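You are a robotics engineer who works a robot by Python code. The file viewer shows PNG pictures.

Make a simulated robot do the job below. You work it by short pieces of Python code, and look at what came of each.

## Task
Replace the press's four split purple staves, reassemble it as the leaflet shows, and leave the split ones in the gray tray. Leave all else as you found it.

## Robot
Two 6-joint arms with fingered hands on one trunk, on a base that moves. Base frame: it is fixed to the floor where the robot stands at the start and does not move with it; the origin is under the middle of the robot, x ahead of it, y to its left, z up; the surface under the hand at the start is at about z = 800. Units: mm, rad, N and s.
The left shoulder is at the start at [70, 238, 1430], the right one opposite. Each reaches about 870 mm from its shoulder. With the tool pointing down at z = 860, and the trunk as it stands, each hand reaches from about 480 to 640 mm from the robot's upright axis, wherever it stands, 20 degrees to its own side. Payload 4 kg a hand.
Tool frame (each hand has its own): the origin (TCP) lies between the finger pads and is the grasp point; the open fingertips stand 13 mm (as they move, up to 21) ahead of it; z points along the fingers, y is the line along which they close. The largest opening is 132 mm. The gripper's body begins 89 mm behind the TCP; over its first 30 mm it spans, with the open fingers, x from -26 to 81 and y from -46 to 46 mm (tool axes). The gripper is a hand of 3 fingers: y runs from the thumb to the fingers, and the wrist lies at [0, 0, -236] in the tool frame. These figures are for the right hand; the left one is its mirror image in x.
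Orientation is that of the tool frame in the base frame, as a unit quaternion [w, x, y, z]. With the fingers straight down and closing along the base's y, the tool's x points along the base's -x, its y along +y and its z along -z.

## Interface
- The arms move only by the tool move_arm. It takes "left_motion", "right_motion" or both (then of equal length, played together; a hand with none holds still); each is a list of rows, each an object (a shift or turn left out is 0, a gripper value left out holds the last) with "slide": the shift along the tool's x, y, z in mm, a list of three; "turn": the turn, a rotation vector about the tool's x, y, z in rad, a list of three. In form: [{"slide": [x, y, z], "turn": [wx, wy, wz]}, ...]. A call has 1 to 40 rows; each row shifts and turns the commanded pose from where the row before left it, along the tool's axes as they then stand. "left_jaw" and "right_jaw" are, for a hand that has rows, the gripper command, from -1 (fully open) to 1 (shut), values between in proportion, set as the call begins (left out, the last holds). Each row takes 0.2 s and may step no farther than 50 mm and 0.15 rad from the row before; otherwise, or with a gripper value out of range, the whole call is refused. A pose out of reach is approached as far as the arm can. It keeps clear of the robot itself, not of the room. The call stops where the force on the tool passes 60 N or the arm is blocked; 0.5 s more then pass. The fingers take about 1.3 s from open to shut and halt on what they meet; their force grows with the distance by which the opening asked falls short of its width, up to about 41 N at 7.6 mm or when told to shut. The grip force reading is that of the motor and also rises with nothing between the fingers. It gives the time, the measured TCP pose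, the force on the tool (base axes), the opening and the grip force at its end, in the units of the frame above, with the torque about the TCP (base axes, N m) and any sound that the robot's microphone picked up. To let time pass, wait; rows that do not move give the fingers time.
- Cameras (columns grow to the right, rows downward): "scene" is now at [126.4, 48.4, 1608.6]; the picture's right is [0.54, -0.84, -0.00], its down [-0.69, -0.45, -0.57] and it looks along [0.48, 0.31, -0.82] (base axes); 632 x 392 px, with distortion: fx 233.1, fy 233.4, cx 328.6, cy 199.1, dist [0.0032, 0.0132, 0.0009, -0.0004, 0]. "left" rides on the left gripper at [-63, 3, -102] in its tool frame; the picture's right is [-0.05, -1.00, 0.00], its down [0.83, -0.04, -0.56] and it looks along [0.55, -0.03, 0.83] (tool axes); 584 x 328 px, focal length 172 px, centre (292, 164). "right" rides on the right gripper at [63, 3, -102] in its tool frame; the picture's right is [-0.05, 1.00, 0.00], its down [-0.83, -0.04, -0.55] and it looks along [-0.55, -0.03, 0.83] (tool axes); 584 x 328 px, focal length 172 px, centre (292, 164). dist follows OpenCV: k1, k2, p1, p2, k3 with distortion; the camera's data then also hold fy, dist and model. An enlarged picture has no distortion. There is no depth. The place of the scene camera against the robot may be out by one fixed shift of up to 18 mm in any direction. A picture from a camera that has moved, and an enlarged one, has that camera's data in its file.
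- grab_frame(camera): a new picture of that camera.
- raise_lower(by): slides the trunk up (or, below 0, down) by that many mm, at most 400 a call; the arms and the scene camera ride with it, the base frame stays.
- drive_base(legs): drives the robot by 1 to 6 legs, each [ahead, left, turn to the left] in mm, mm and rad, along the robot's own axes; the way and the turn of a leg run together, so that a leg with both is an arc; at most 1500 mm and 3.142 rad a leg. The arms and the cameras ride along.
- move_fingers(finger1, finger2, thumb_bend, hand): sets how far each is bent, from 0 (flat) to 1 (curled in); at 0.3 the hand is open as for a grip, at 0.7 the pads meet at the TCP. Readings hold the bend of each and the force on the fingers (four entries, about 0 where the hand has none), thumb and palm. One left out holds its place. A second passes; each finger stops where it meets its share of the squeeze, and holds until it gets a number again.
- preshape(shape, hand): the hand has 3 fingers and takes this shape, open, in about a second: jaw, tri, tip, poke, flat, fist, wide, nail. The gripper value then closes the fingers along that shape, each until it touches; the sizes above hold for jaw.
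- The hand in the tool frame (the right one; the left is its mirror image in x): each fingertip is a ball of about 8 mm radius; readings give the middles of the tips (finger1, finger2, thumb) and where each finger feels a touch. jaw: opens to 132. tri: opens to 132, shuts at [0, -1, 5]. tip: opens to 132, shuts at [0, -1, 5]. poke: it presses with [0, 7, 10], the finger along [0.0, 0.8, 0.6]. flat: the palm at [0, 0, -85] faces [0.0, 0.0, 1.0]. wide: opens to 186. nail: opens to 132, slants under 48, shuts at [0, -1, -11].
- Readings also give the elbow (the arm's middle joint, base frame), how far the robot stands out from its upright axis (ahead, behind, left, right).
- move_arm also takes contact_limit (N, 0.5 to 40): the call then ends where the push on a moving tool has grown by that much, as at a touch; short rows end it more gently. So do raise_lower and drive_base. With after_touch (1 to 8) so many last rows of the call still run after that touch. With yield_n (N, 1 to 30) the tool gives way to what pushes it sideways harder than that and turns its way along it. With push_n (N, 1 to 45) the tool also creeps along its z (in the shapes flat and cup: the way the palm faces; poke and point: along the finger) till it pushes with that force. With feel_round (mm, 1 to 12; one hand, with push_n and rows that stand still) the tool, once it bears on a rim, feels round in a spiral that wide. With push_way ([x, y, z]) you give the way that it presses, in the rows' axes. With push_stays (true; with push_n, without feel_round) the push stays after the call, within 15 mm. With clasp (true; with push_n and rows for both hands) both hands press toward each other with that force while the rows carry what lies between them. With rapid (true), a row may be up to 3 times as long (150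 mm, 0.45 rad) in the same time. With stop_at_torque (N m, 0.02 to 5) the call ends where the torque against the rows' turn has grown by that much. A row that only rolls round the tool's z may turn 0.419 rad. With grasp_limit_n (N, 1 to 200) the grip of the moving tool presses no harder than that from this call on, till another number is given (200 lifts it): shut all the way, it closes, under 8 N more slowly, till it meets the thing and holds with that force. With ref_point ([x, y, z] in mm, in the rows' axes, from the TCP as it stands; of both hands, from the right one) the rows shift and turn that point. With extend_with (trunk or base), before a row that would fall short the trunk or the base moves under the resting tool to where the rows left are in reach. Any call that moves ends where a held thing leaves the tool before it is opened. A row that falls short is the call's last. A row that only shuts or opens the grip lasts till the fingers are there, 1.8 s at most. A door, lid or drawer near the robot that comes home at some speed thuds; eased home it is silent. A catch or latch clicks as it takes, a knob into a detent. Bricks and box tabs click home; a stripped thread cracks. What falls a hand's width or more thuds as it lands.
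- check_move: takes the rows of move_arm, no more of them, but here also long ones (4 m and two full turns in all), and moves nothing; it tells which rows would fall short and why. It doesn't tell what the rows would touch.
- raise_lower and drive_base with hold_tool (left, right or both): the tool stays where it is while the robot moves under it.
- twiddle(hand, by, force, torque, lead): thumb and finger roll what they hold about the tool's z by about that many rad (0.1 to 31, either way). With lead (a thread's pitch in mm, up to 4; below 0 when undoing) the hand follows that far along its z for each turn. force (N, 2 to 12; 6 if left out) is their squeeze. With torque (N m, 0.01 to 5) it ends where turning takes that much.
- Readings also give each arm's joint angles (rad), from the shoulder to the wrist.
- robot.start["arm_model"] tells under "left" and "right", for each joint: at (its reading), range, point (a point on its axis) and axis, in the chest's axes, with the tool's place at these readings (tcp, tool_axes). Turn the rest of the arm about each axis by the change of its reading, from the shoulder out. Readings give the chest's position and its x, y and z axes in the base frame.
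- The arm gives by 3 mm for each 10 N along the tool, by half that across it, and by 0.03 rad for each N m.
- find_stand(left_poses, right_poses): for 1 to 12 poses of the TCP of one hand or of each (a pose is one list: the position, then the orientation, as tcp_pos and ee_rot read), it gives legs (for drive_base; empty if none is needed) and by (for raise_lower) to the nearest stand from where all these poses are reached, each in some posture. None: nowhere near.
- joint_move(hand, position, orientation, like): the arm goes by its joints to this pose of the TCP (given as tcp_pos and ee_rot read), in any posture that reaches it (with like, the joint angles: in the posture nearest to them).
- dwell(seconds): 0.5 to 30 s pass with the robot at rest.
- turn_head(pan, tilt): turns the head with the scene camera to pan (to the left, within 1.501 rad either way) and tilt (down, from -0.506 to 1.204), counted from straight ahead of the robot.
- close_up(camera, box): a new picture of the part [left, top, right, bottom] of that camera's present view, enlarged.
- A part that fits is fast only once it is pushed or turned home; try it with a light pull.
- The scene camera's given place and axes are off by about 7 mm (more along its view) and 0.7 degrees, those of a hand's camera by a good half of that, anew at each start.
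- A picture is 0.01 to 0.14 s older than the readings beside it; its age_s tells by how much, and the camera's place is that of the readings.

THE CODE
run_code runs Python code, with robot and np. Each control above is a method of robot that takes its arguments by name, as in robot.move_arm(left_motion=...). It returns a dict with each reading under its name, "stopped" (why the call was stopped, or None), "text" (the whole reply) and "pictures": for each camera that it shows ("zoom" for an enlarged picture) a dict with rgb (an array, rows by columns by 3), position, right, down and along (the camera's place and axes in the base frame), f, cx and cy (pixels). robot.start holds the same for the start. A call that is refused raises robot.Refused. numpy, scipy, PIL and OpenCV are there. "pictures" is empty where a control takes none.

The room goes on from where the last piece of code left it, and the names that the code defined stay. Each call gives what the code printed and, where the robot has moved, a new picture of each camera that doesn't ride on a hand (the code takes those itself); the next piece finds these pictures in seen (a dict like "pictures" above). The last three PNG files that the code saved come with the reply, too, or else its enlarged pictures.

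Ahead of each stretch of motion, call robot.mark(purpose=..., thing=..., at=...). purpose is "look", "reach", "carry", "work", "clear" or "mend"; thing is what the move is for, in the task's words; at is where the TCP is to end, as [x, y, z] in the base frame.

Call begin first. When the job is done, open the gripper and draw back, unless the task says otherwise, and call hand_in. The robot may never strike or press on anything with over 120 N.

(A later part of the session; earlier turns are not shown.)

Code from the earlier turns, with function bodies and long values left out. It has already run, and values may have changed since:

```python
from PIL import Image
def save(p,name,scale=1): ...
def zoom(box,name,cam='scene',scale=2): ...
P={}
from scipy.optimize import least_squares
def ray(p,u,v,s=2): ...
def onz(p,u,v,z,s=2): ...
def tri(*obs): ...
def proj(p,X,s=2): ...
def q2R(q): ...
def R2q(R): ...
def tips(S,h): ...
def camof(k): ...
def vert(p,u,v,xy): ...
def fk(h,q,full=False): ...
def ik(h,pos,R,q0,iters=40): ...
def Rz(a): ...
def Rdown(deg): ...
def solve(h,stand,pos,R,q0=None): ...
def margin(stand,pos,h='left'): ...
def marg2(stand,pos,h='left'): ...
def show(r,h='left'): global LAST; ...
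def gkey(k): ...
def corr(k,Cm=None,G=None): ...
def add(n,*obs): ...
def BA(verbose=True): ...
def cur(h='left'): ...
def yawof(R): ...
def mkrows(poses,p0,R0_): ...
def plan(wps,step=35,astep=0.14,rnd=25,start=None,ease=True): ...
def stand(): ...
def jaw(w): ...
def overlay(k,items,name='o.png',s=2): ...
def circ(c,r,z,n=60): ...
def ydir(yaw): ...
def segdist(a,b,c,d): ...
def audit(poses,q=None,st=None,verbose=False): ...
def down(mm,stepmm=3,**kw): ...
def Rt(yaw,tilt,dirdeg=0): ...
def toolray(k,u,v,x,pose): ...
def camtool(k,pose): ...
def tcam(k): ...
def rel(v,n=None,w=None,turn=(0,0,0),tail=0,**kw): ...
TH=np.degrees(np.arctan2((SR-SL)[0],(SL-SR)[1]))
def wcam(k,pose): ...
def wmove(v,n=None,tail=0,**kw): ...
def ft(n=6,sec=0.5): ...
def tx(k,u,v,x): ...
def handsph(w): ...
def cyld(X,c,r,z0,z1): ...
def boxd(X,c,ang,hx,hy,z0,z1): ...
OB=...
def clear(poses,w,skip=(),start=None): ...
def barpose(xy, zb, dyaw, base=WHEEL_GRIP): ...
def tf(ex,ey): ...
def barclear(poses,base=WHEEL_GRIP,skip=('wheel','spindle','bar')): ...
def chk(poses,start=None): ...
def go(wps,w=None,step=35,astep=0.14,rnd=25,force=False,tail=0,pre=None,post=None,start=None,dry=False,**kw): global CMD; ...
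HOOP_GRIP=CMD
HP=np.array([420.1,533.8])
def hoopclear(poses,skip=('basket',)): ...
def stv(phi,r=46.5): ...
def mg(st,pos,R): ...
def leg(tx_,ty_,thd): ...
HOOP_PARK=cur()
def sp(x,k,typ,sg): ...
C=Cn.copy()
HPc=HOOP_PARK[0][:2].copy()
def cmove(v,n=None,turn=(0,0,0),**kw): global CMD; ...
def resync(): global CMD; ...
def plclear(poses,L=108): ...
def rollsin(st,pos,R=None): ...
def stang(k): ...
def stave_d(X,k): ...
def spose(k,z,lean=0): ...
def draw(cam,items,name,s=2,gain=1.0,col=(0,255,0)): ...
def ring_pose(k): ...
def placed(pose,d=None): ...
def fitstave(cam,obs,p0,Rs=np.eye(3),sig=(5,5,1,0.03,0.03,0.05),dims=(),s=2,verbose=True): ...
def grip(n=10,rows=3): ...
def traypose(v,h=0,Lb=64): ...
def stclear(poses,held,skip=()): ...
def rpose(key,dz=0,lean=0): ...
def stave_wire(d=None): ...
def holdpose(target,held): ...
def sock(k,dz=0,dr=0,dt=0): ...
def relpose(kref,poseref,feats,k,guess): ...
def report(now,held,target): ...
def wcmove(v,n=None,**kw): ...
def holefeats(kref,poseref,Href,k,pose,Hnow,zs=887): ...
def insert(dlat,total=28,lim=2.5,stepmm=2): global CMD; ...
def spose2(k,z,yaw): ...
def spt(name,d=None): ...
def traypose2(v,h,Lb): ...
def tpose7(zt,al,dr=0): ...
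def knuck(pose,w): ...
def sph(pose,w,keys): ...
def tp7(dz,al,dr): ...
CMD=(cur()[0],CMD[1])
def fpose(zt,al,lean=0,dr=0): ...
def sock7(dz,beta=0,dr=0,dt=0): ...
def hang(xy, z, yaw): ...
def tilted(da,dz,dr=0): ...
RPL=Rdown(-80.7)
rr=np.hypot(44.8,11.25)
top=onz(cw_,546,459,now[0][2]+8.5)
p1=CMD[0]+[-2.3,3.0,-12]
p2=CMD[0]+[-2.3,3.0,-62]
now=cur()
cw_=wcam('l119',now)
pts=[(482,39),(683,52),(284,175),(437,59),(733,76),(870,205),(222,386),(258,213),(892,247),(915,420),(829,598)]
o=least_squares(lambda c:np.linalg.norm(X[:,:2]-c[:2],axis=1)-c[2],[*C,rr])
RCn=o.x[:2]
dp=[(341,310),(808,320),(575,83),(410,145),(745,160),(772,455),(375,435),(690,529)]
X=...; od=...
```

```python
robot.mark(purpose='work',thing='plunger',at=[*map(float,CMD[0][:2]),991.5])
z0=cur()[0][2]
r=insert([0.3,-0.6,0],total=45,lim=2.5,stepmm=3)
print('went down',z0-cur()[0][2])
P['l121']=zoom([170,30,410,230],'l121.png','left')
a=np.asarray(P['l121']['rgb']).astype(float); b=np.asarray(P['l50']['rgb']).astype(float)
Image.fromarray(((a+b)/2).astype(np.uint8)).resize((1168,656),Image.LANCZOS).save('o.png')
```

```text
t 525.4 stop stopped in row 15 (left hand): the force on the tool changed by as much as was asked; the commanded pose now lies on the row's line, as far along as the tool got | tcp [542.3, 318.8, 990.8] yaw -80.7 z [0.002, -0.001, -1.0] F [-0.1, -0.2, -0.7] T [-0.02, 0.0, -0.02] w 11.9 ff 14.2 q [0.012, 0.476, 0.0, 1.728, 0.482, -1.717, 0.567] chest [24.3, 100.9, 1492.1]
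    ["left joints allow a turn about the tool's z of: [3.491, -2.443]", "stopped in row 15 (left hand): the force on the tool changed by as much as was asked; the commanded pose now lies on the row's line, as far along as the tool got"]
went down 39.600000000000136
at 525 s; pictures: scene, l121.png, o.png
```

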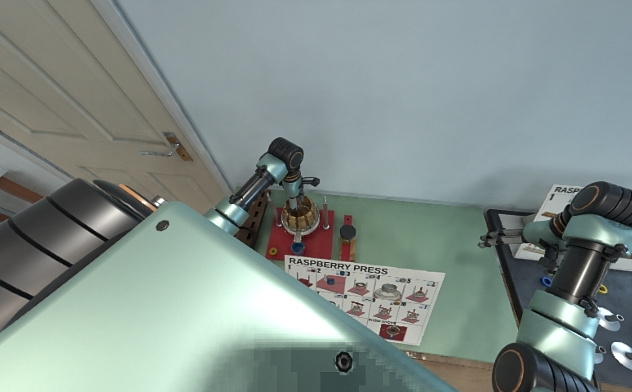

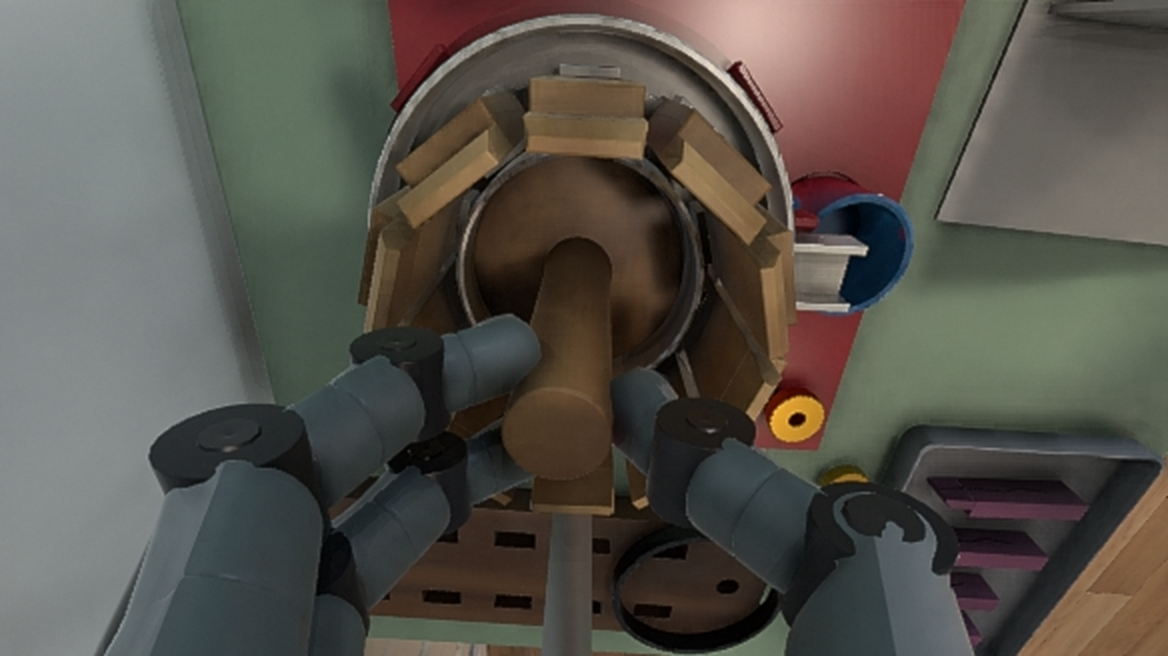

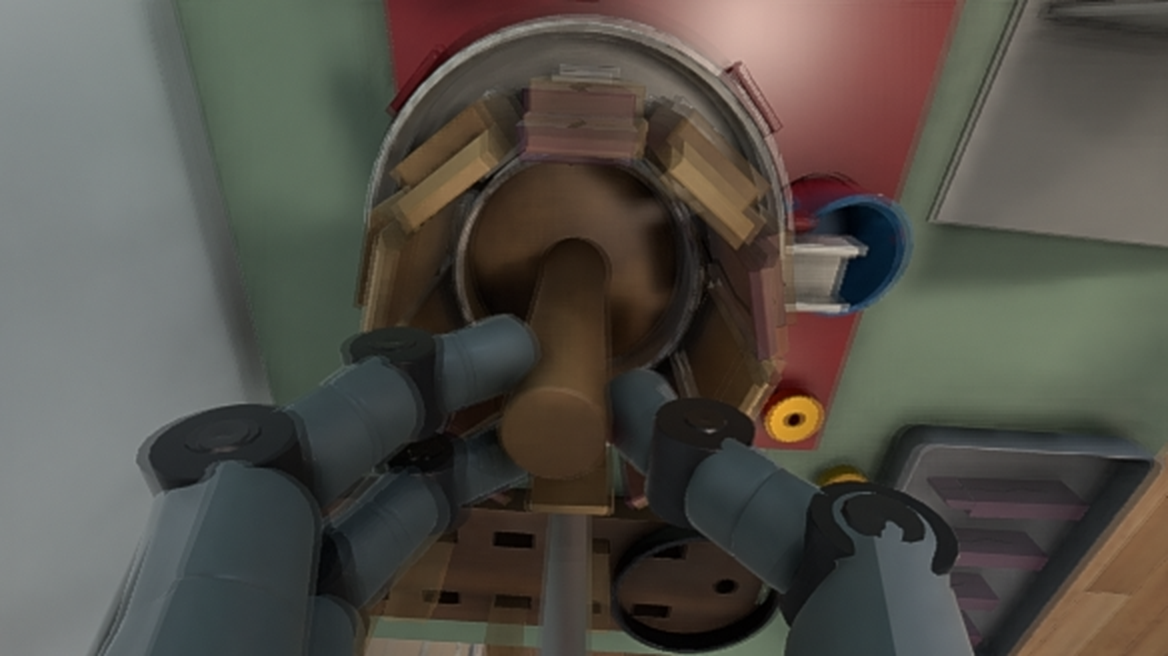

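```python
OB['stem']=lambda X:cyld(X,C,11,890,1000)
im=Image.new('RGB',(1168,656))
for i,k in enumerate(('l39','l40','l41','l47')): im.paste(Image.fromarray(np.asarray(P[k]['rgb']).astype(np.uint8)).resize((584,328)),((i%2)*584,(i//2)*328)); print(k,P[k]['f'],P[k]['cx'],P[k]['cy'],P[k]['position'])
im.save('o.png')
print(HOOP_PARK[0],yawof(HOOP_PARK[1]),HOOP_GRIP[0],yawof(HOOP_GRIP[1]),HP,HPc)
p1,R1=CMD
RH=Rdown(-173.1)
wps=[(p1+[0,0,36],R1),([*tf(-95,10),1020],-100),([425,450,955],-148),([421.4,534.6,890],RH),([421.4,534.6,868],RH)]
poses=go(wps,step=28,astep=0.14,rnd=25,dry=True,start=CMD)
clear(poses,[132],start=CMD); clear(poses[:3],[30],start=CMD)
print([round(rollsin(stand(),p,R)[0],2) for p,R in poses])
```

```text
l39 255.8 292.0 214.7 [ 556.4  256.5 1100.3]
l40 234.5 292.0 196.8 [ 556.7  254.2 1066.4]
l41 234.5 292.0 196.8 [ 556.7  255.5 1084.3]
l47 234.5 292.0 196.8 [361.  522.6 938.3]
[421.4 534.6 836.5] -173.11880323428707 [543.32 317.17 965.  ] -80.53579719843577 [420.1 533.8] [421.4 534.6]
audit: n 17 err 0.0001 roll min 0.49 elbow min 1.42 pitch min -1.80 q6 -1.26..0.62 leaflet 121
clear: {'st0': (22.4, 0), 'st4': (3.9, 8), 'st9': (21.7, 0), 'st5': (15.2, 7), 'stem': (4.5, 5), 'st3': (2.3, 8), 'st2': (17.0, 8), 'hoop': (23.9, 16)}
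clear: {'st0': (19.3, 0), 'st4': (20.9, 0), 'st8': (22.2, 0), 'st9': (20.1, 0), 'st1': (20.2, 0), 'st3': (27.6, 0), 'st5': (21.7, 0), 'stem': (3.8, 1)}
[0.47, 0.5, 0.52, 0.53, 0.55, 0.61, 0.68, 0.75, 0.8, 0.84, 0.87, 0.88, 0.87, 0.85, 0.83, 0.8, 0.77]
at 525 s; pictures: scene, o.png
```

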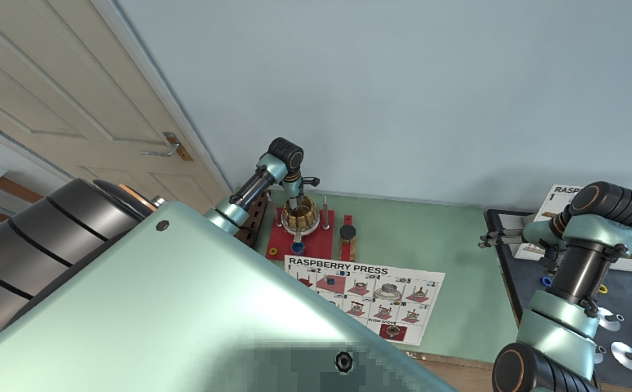

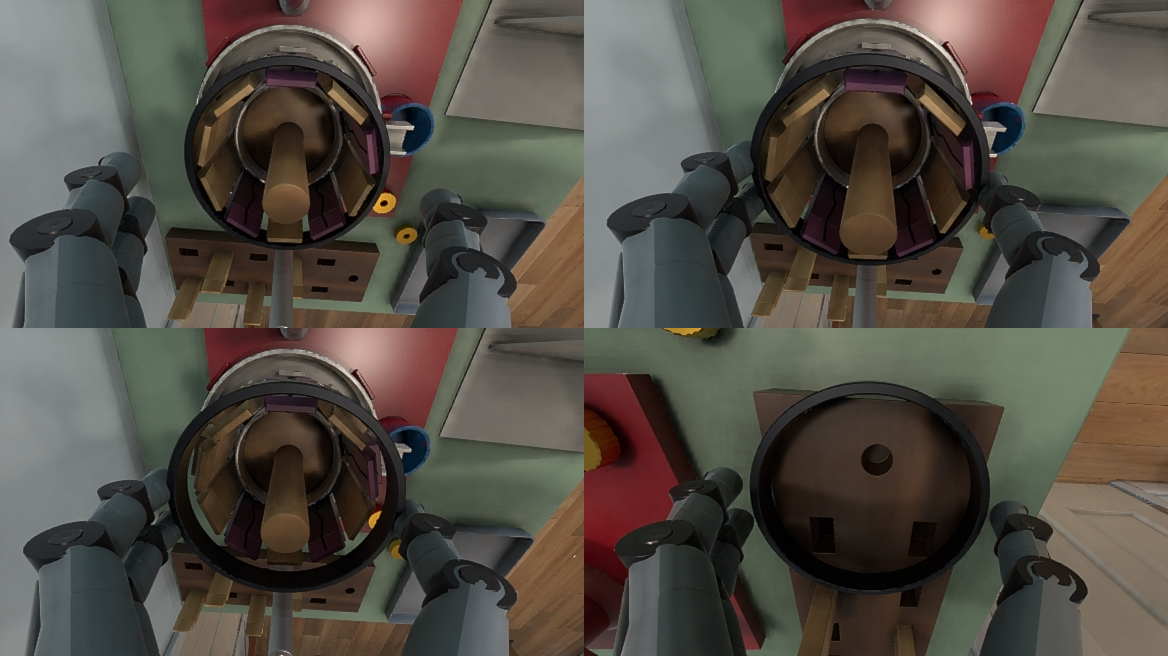

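```python
wps=[(p1+[0,0,42],R1),([*tf(-85,0),1031],-92),([412,375,990],-130),([410,460,940],-160),([421.4,534.6,885],RH),([421.4,534.6,862],RH)]
poses=go(wps,step=30,astep=0.14,rnd=20,dry=True,start=CMD)
clear(poses,[132],start=CMD)
rs=[round(rollsin(stand(),p,R)[0],2) for p,R in poses]; print(rs)
```

```text
audit: n 18 err 0.0001 roll min 0.49 elbow min 1.40 pitch min -1.82 q6 -1.27..0.63 leaflet 117
clear: {'st0': (22.6, 0), 'st4': (13.3, 9), 'st9': (21.8, 0), 'st5': (20.2, 8), 'stem': (10.5, 5), 'st3': (17.0, 9), 'hoop': (19.0, 17)}
[0.47, 0.51, 0.51, 0.51, 0.54, 0.6, 0.66, 0.71, 0.76, 0.81, 0.84, 0.86, 0.87, 0.87, 0.85, 0.82, 0.79, 0.75]
at 525 s; pictures: scene
```

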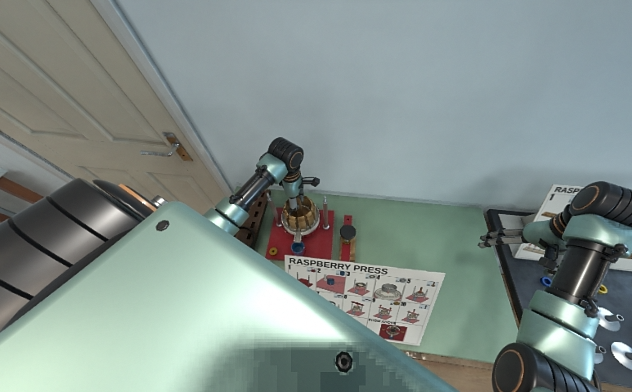

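```python
robot.mark(purpose='reach',thing='hoop',at=[421.4,534.6,836.5])
r=go(wps,w=132,step=30,astep=0.14,rnd=20,start=CMD,pre=[CMD,CMD])
P['l122']=zoom([120,20,464,260],'l122.png','left')
draw(wcam('l122',cur()),[circ(HPc,57,835.5),circ(HPc,52,835.5)],'o.png',gain=1.4)
P['s122']=zoom([278,190,324,240],'s122.png')
```

```text
audit: n 20 err 0.0001 roll min 0.47 elbow min 1.40 pitch min -1.82 q6 -1.27..0.63 leaflet 117
t 532.1 stop None | tcp [422.2, 536.2, 861.9] yaw -173.3 z [-0.002, -0.0, -1.0] F [-0.3, -0.1, 0.4] T [-0.03, 0.01, -0.01] w 132.1 ff 0.1 q [-0.508, 0.859, 0.0, 1.41, 0.937, -0.962, -1.269] chest [23.8, 102.1, 1492.7]
    ["left joints allow a turn about the tool's z of: [1.745, -4.189]"]
at 532 s; pictures: scene, l122.png, o.png, s122.png
```

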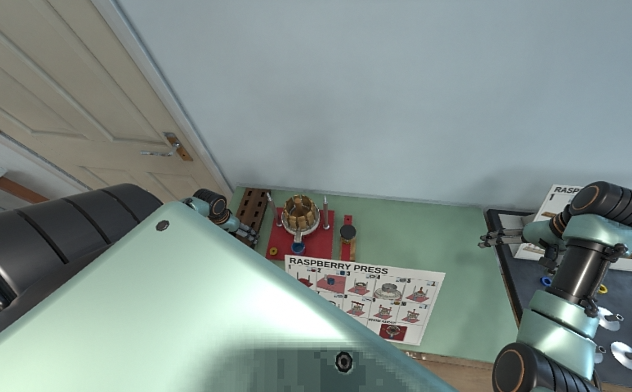

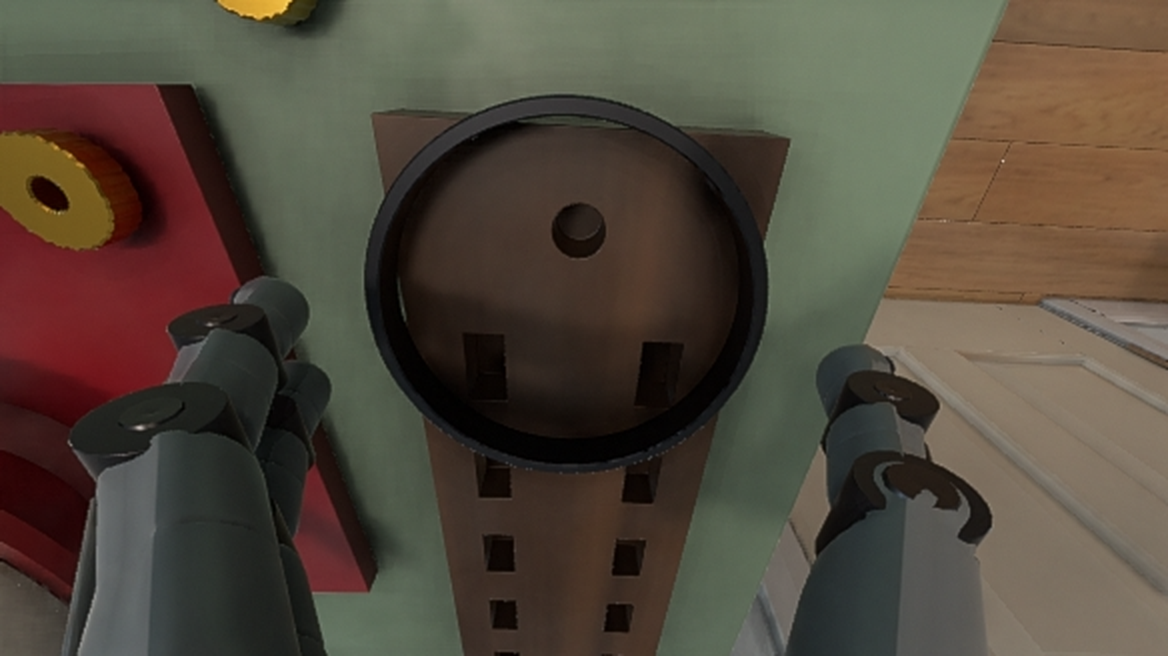

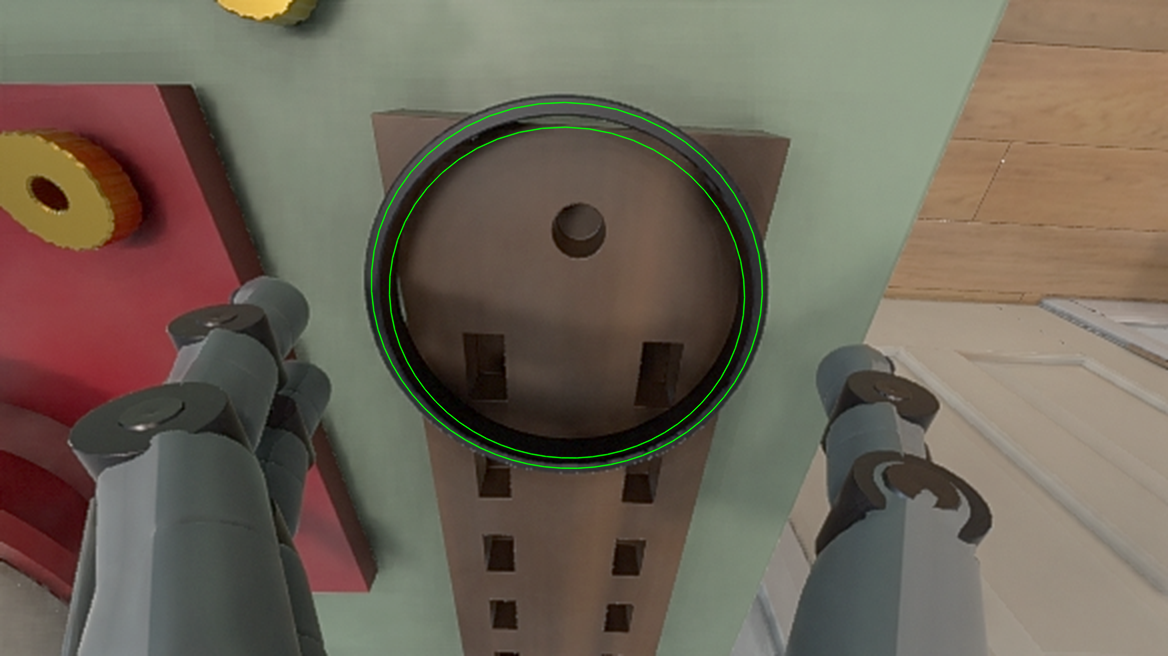

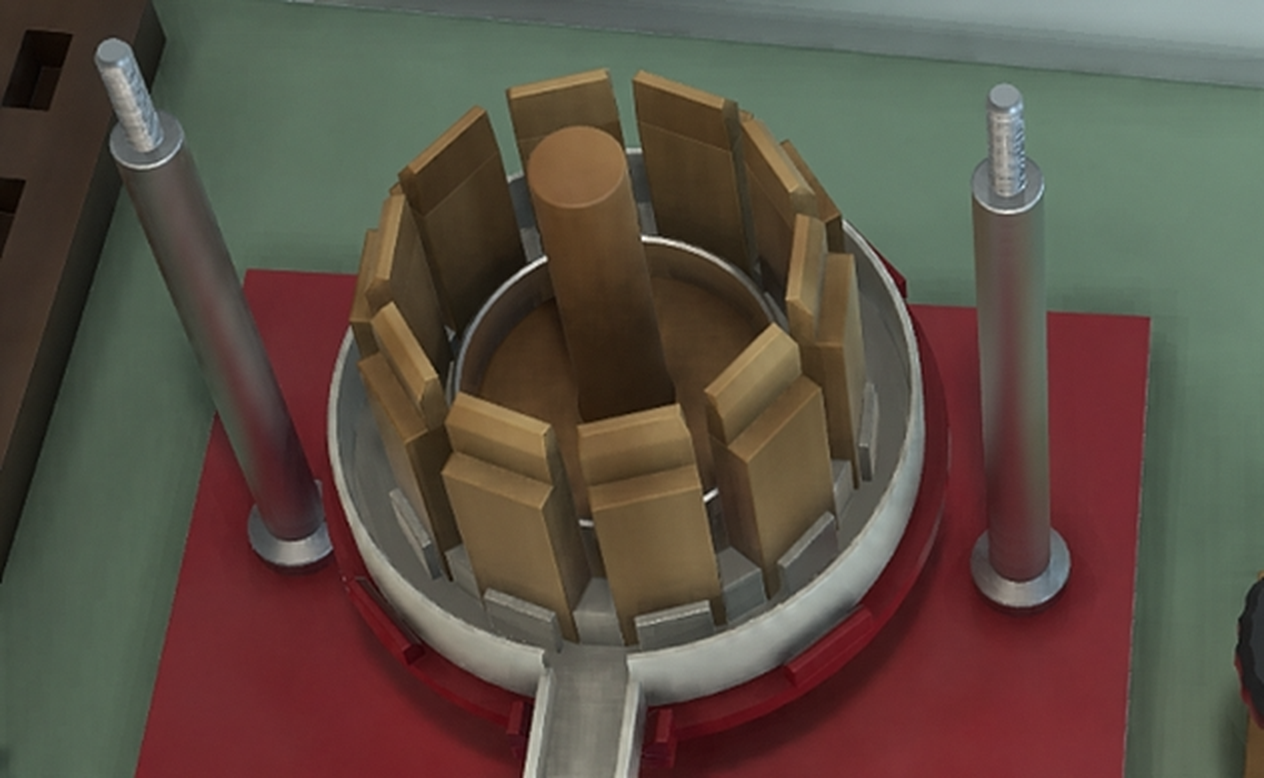

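```python
r=wcmove((-0.6,-1.2,-25.5),n=3)
P['l123']=zoom([120,20,464,260],'l123.png','left')
a=np.asarray(P['l123']['rgb']).astype(float); b=np.asarray(P['l47']['rgb']).astype(float)
Image.fromarray(((a+b)/2).astype(np.uint8)).resize((1168,656),Image.LANCZOS).save('o.png')
Image.fromarray(np.asarray(P['l41']['rgb']).astype(np.uint8)).resize((1168,656),Image.LANCZOS).save('o2.png')
```

```text
t 533.1 stop None | tcp [423.6, 534.7, 837.5] yaw -173.1 z [-0.002, -0.002, -1.0] F [0.4, 0.8, -0.1] T [-0.02, 0.02, -0.01] w 132.1 ff 0.0 q [-0.431, 0.775, 0.0, 1.304, 0.892, -0.958, -1.351] chest [23.8, 102.1, 1492.7]
    ["left joints allow a turn about the tool's z of: [1.571, -4.363]"]
at 533 s; pictures: scene, l123.png, o.png, o2.png
```

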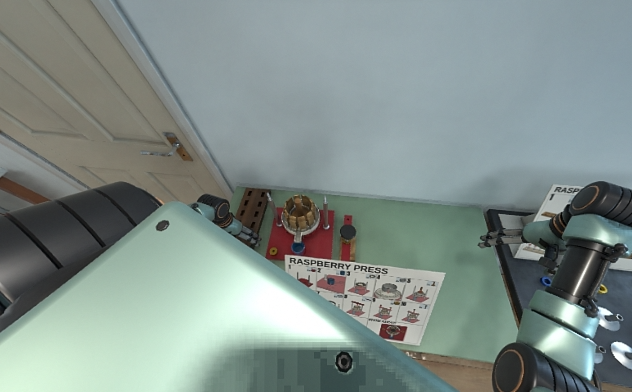

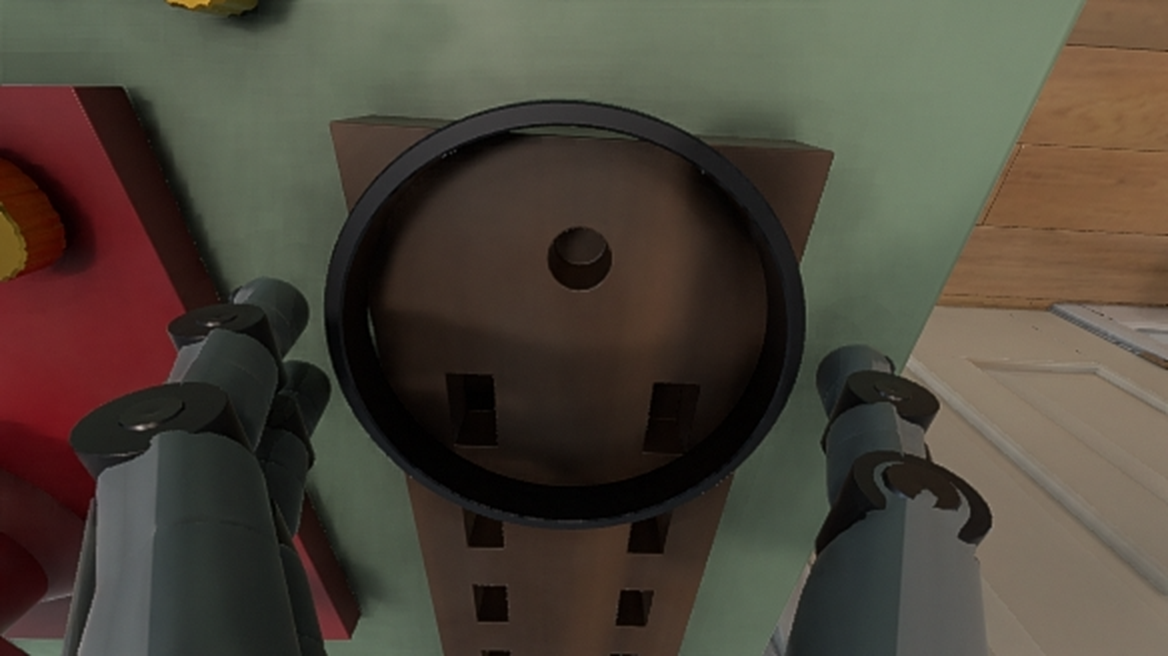

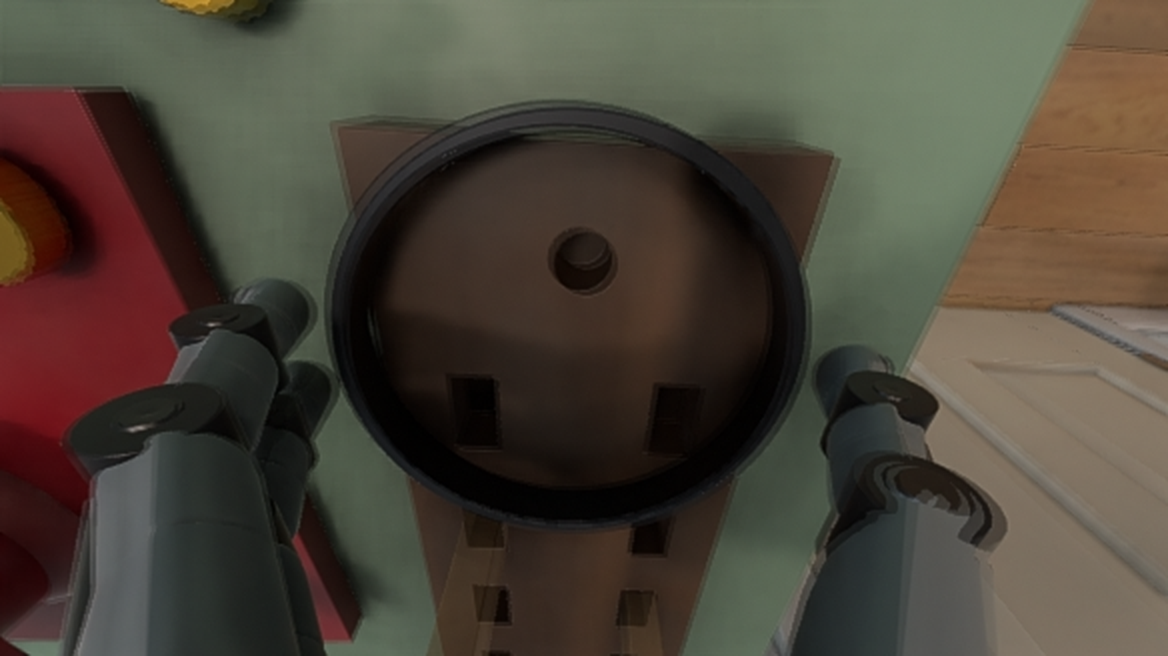

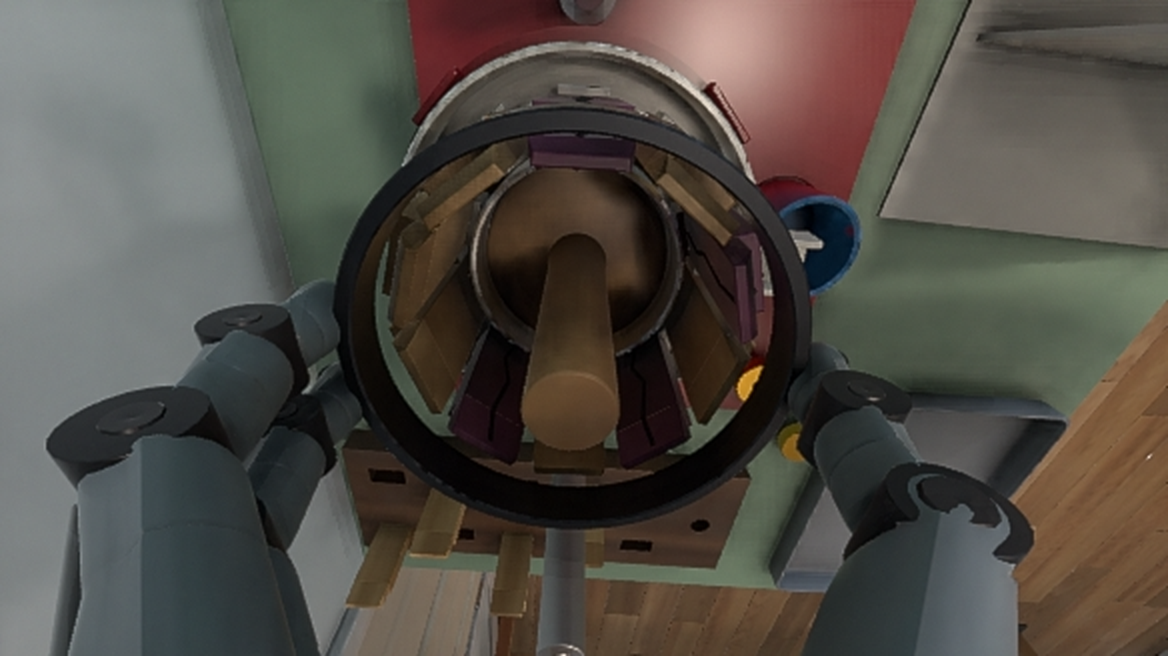

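```python
r=cmove((-1.2,1.7,0.3),n=1,tail=4,left_jaw=1,grasp_limit_n=14); print(r['left_fingertips'],r['left_touch'],r['left_finger forces'],r.get('left_mean force'))
OB.pop('hoop',None)
RG=Rdown(TH-90)
HW=[(CMD[0]+[0,0,50],RH),([414,462,945],-160),([420,385,1000],-125),([*tf(-95,5),1030],-92),([*C,1030],RG),([*C,990],RG)]
poses=go(HW,step=24,astep=0.12,rnd=20,dry=True,start=CMD)
hoopclear([CMD]+poses,skip=()); clear(poses,[114],start=CMD)
print([round(rollsin(stand(),p,R)[0],2) for p,R in poses])
```

```text
t 534.6 stop None | tcp [422.2, 533.5, 835.7] yaw -173.1 z [-0.002, -0.002, -1.0] F [0.0, 0.1, 0.8] T [0.07, -0.01, -0.02] w 109.7 ff 14.3 q [-0.433, 0.771, 0.0, 1.309, 0.883, -0.96, -1.342] chest [23.7, 102.1, 1492.7]
    ["left joints allow a turn about the tool's z of: [1.571, -4.363]"]
[[-12.1, 62.5, 7.2], [12.0, 61.0, 6.3], [-0.2, -64.9, 5.1]] [[-10.8, 55.6, 6.3], [11.1, 55.5, 5.6], [-0.8, -58.1, 1.6]] [4.3, 4.3, 0.1, 0.0, 8.9, 0.1] [0.04, -0.08, 0.07]
audit: n 22 err 0.0001 roll min 0.46 elbow min 1.35 pitch min -1.81 q6 -1.31..0.61 leaflet 117
hoop clear {'stem': (19.0, 17), 'postL': (29.8, 20), 'st0': (10.7, 21), 'st2': (10.8, 21), 'st4': (10.7, 21), 'st6': (10.5, 21), 'st8': (10.5, 21), 'st9': (10.6, 21), 'st1': (10.8, 21), 'st3': (10.8, 21), 'st5': (10.6, 21), 'st7': (10.5, 21)}
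clear: {'st3': (24.1, 11), 'st4': (12.7, 21), 'stem': (16.6, 16), 'st0': (13.4, 21), 'st9': (13.4, 21), 'st5': (12.7, 21), 'st8': (28.9, 21), 'st1': (28.9, 21)}
[0.71, 0.77, 0.82, 0.84, 0.86, 0.88, 0.88, 0.88, 0.88, 0.87, 0.85, 0.81, 0.75, 0.69, 0.62, 0.55, 0.52, 0.51, 0.5, 0.49, 0.46, 0.44]
at 535 s; pictures: scene
```

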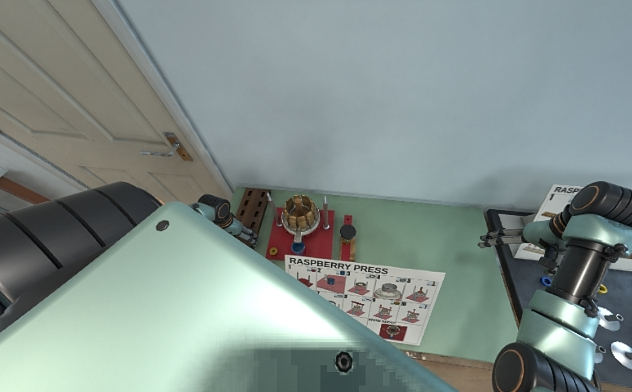

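```python
HW[-1]=([*C,987],RG)
robot.mark(purpose='carry',thing='hoop',at=[*map(float,C),965.0])
r=go(HW,step=24,astep=0.12,rnd=20,start=CMD); print(r['left_fingertips'],r['left_touch'],r['left_finger forces'])
P['l124']=zoom([120,20,464,260],'l124.png','left')
P['l125']=zoom([200,65,380,225],'l125.png','left')
P['s125']=zoom([278,190,324,240],'s125.png')
```

```text
audit: n 22 err 0.0001 roll min 0.45 elbow min 1.35 pitch min -1.81 q6 -1.31..0.61 leaflet 117
t 539.5 stop None | tcp [541.9, 318.8, 986.2] yaw -80.9 z [0.0, 0.0, -1.0] F [0.3, 0.5, -1.2] T [0.02, -0.01, -0.07] w 108.5 ff 13.9 q [0.016, 0.463, 0.0, 1.714, 0.468, -1.712, 0.557] chest [24.2, 102.5, 1491.5]
    ["left joints allow a turn about the tool's z of: [3.491, -2.443]"]
[[-11.6, 60.6, 5.7], [12.0, 61.0, 6.3], [-0.2, -64.9, 5.1]] [[-11.3, 55.3, 5.6], [10.7, 56.4, 5.9], [-1.7, -56.6, 1.9]] [6.9, 6.7, 0.0, 0.1, 13.5, 0.0]
at 539 s; pictures: scene, l124.png, l125.png, s125.png
```

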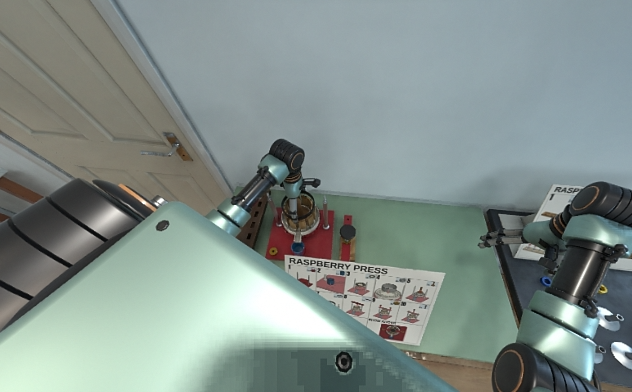

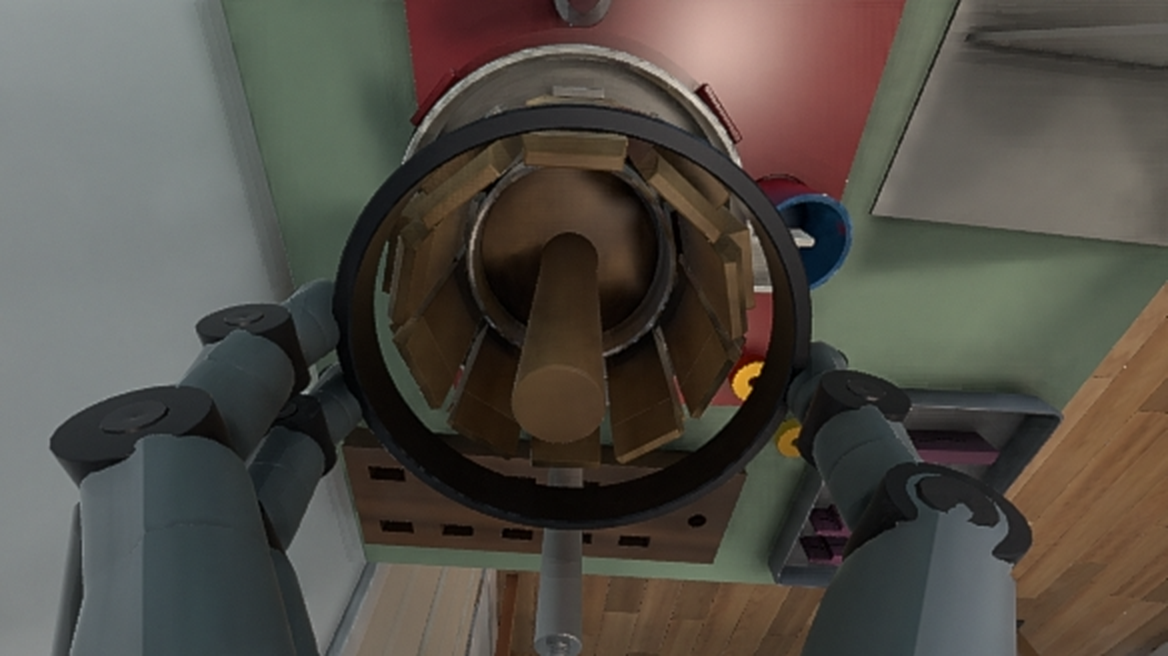

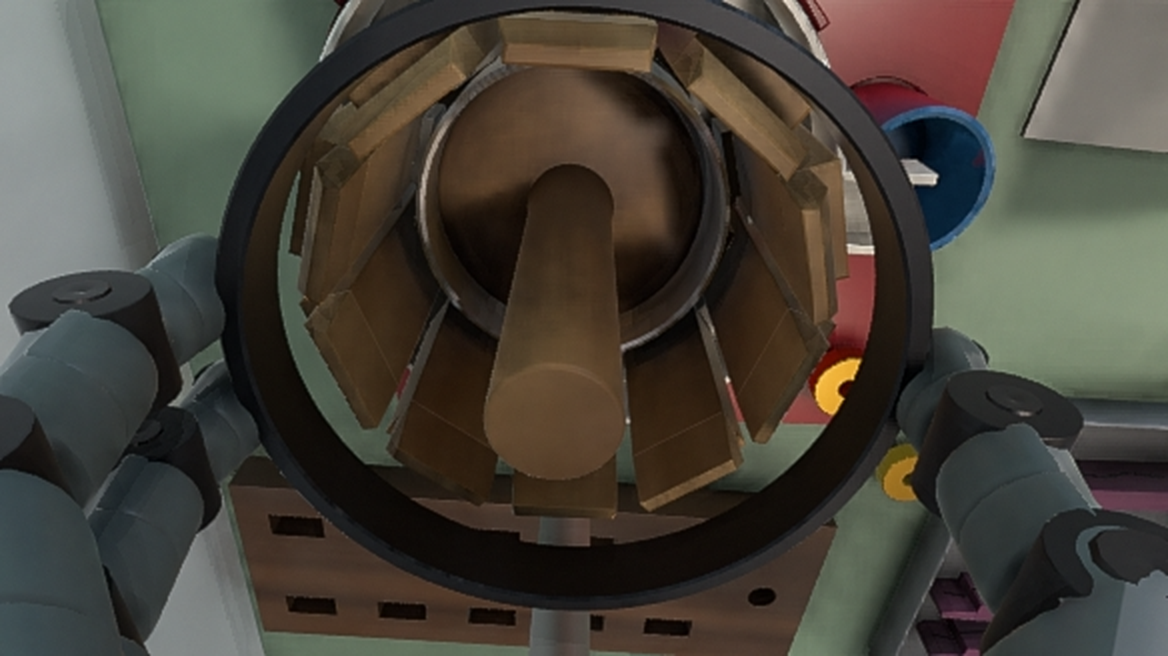

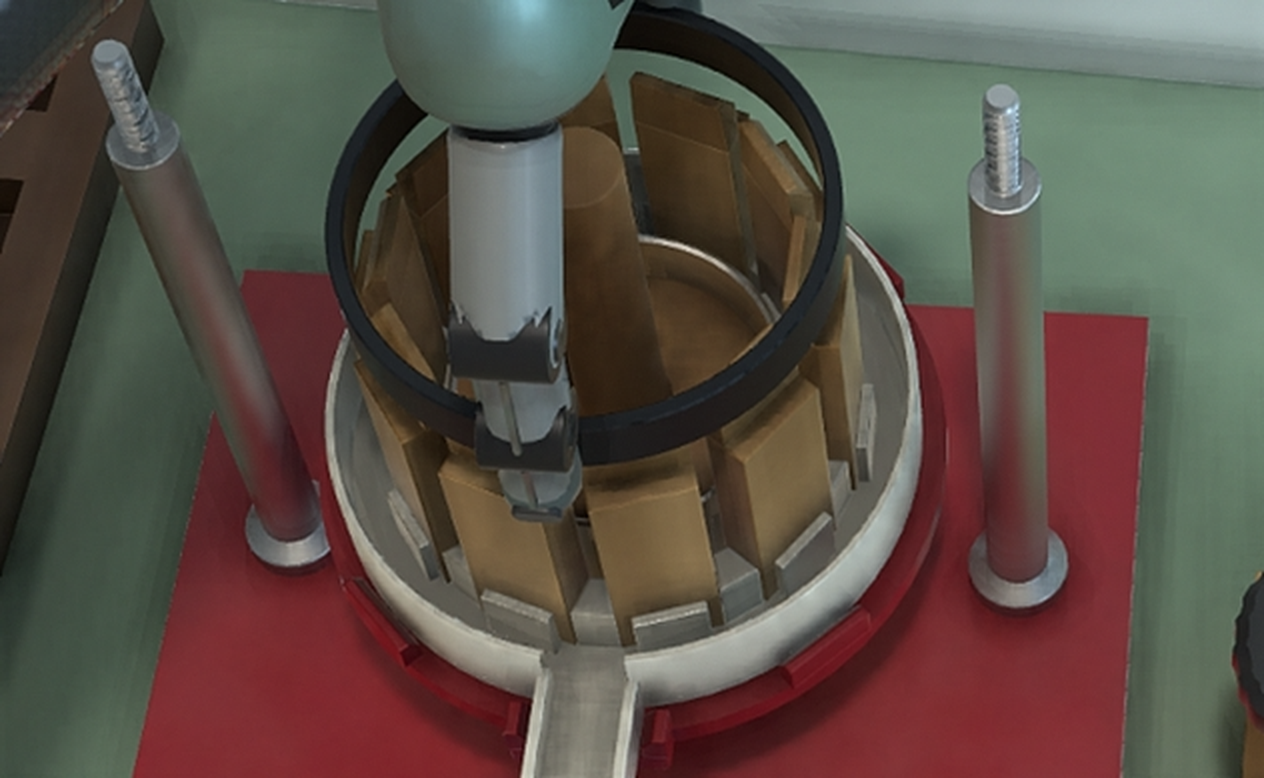

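```python
now=cur(); cw_=wcam('l125',now)
pts=[(504,62),(652,69),(343,182),(465,80),(690,90),(788,178),(806,208),(815,322),(641,505),(736,462),(514,510),(614,514),(394,448),(482,500),(756,437)]
X=np.array([onz(cw_,u,v,970) for u,v in pts])
o=least_squares(lambda c:np.linalg.norm(X[:,:2]-c[:2],axis=1)-c[2],[*C,rr]); print('ring centre',o.x,np.round(o.fun,1)); RCn=o.x[:2]
hp=[(217,285),(933,290),(585,609),(290,97),(860,100),(330,522),(835,522),(400,22),(760,28)]
for zt in (-3,-1,1):
    X=np.array([onz(cw_,u,v,now[0][2]-zt) for u,v in hp])
    od=least_squares(lambda c:np.linalg.norm(X[:,:2]-c[:2],axis=1)-c[2],[*C,57]); print(zt,'hoop',od.x,np.round(od.fun,1))
ip=[(278,270),(875,275),(580,546),(350,455),(810,450)]
for zt in (9,11,13):
    X=np.array([onz(cw_,u,v,now[0][2]-zt) for u,v in ip])
    oi=least_squares(lambda c:np.linalg.norm(X[:,:2]-c[:2],axis=1)-c[2],[*C,57]); print(zt,'inner bottom',oi.x,np.round(oi.fun,1))
```

```text
ring centre [542.95 318.45  46.38] [ 0.3  0.4 -0.2 -0.5 -0.2  0.1  0.5 -0.4 -0.4  0.5  0.3  0.6 -0.2  0.  -0.8]
-3 hoop [541.1  317.16  56.66] [ 0.3 -0.3 -0.8  0.4  0.2  0.1  0.9 -0.4 -0.4]
-1 hoop [540.89 318.38  57.81] [ 0.3 -0.3 -0.8  0.4  0.3  0.1  0.9 -0.4 -0.4]
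1 hoop [540.68 319.6   58.96] [ 0.3 -0.3 -0.8  0.4  0.3  0.1  0.9 -0.5 -0.4]
9 inner bottom [541.85 315.75  51.72] [-0.3 -0.1 -0.5  0.6  0.3]
11 inner bottom [541.68 316.81  52.66] [-0.3 -0.1 -0.5  0.6  0.3]
13 inner bottom [541.5  317.86  53.59] [-0.3 -0.1 -0.5  0.6  0.3]
at 539 s; pictures: none, as the robot has not moved
```

```python
robot.mark(purpose='work',thing='hoop',at=[*map(float,C),963.5])
z0=cur()[0][2]
r=insert([1.6,0.3,0],total=28,lim=3.5,stepmm=2)
print('went down',z0-cur()[0][2], r['left_fingertips'],r['left_touch'])
P['l126']=zoom([120,20,464,260],'l126.png','left')
P['s126']=zoom([284,195,318,229],'s126.png')
Image.fromarray(np.asarray(P['l40']['rgb']).astype(np.uint8)).resize((1168,656),Image.LANCZOS).save('o2.png')
```

```text
t 542.8 stop stopped in row 14 (left hand): the force on the tool changed by as much as was asked; the commanded pose now lies on the row's line, as far along as the tool got | tcp [546.4, 317.8, 964.1] yaw -80.9 z [0.0, 0.0, -1.0] F [-0.7, 0.1, 0.2] T [-0.01, -0.04, -0.01] w 108.4 ff 14.2 q [0.023, 0.433, 0.0, 1.642, 0.436, -1.656, 0.522] chest [24.7, 102.6, 1491.4]
    ["left joints allow a turn about the tool's z of: [3.491, -2.443]", "stopped in row 14 (left hand): the force on the tool changed by as much as was asked; the commanded pose now lies on the row's line, as far along as the tool got"]
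went down 22.100000000000023 [[-11.6, 60.6, 5.7], [12.0, 61.0, 6.3], [-0.2, -64.9, 5.1]] [[-10.9, 55.5, 6.6], [11.5, 54.9, 5.9], [-1.2, -57.7, 2.1]]
at 543 s; pictures: scene, l126.png, s126.png, o2.png
```

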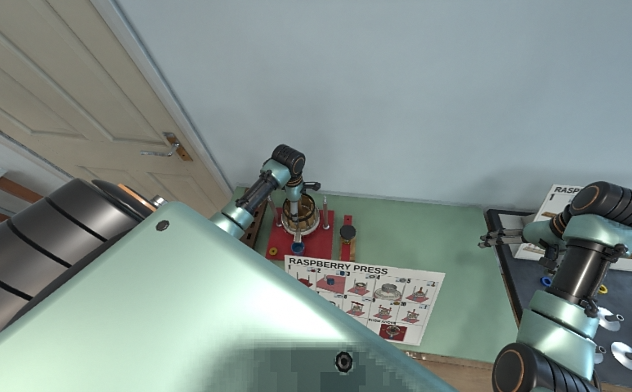

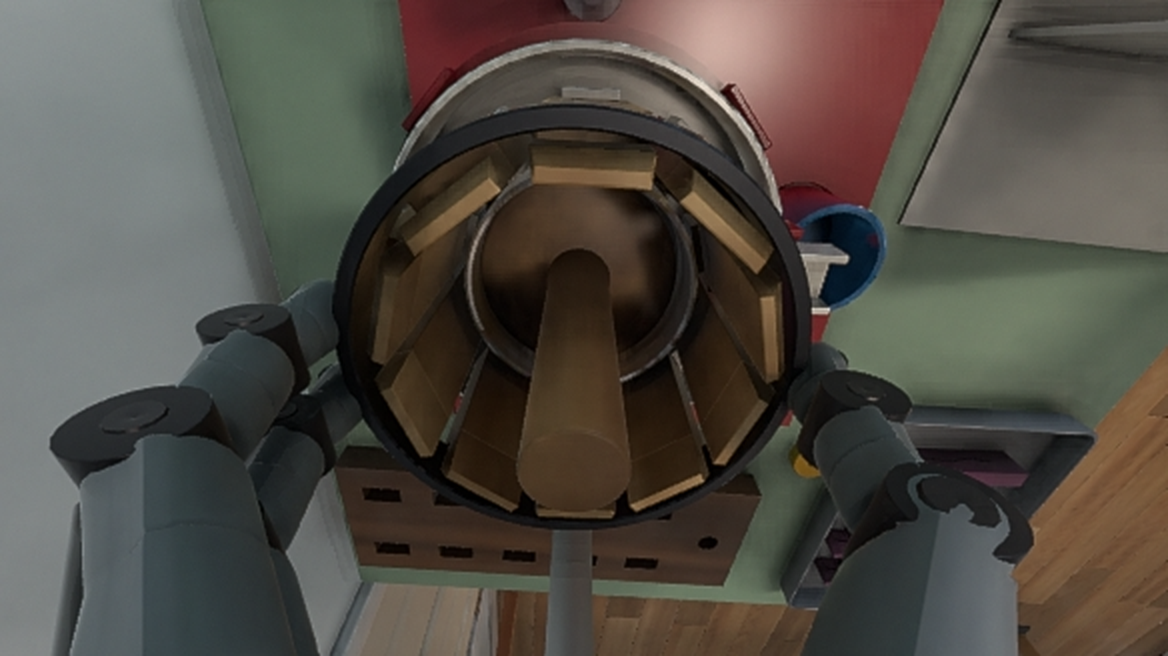

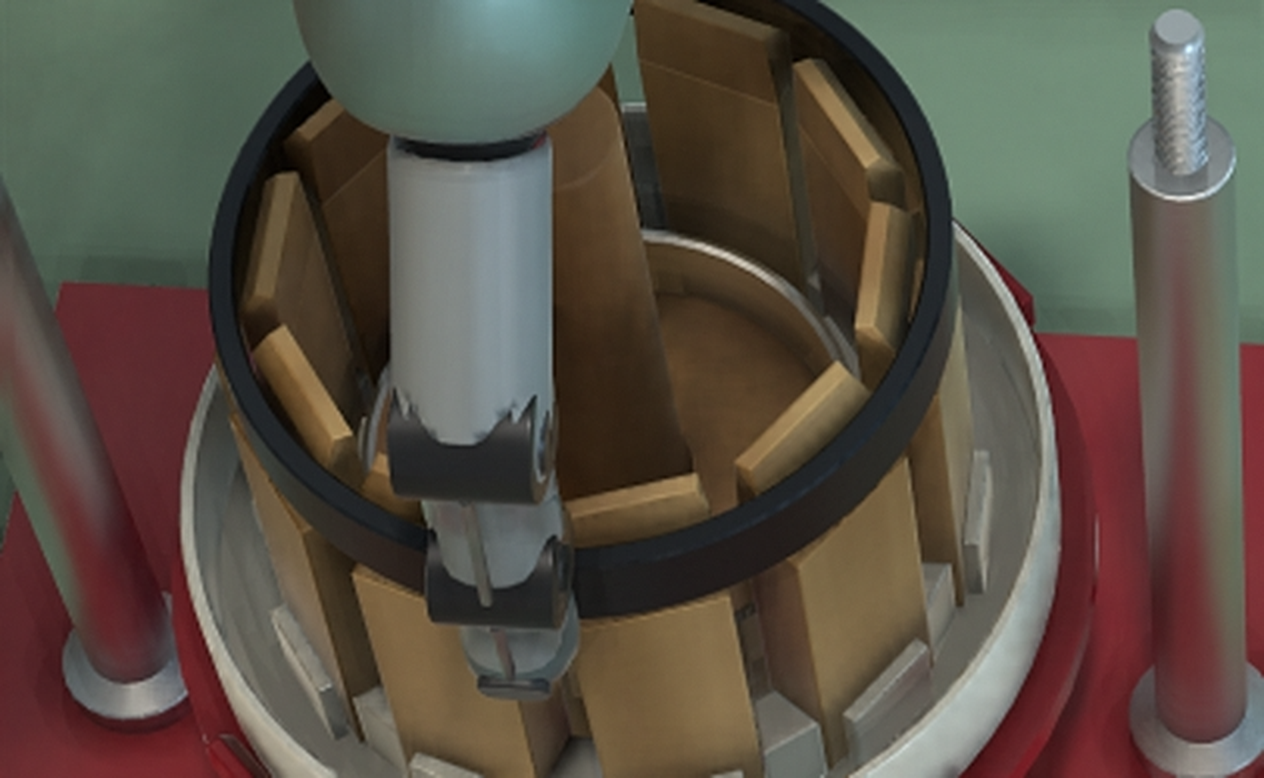

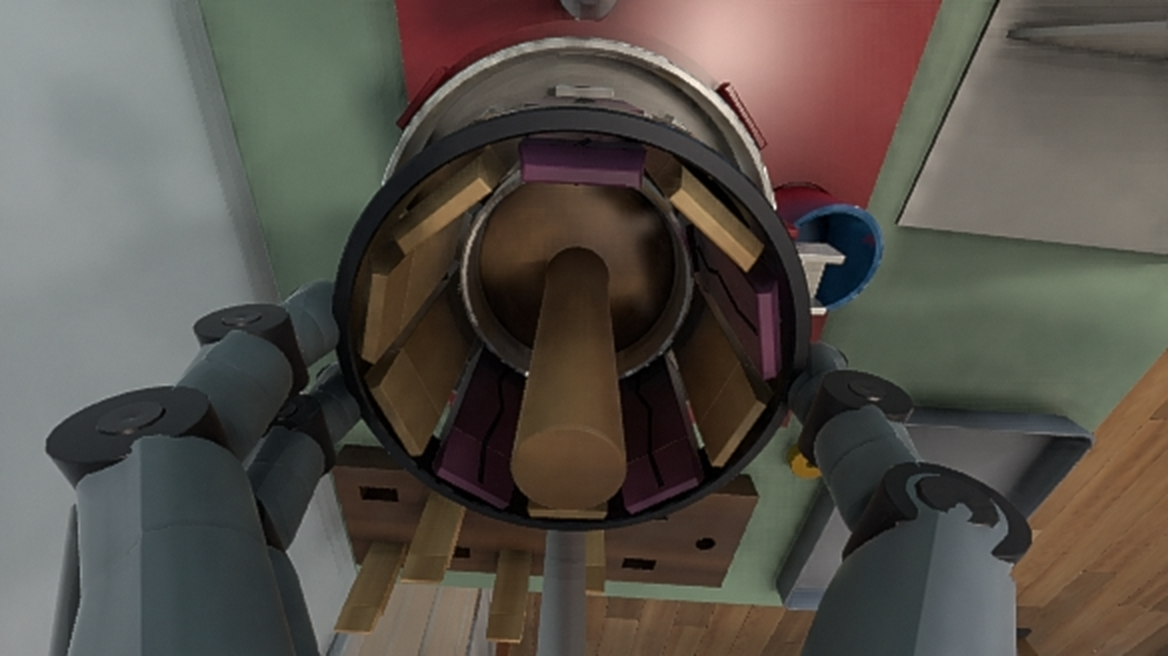

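```python
r=wcmove((-1.5,-0.4,0.2),n=1,tail=1)
P['l127']=zoom([120,20,464,260],'l127.png','left')
```

```text
t 543.9 stop None | tcp [543.1, 317.9, 963.8] yaw -80.8 z [0.002, -0.001, -1.0] F [-0.2, 0.4, -0.1] T [0.01, -0.05, -0.02] w 108.4 ff 14.0 q [0.014, 0.435, 0.0, 1.651, 0.436, -1.653, 0.527] chest [24.3, 102.5, 1491.5]
    ["left joints allow a turn about the tool's z of: [3.491, -2.443]"]
at 544 s; pictures: scene, l127.png
```

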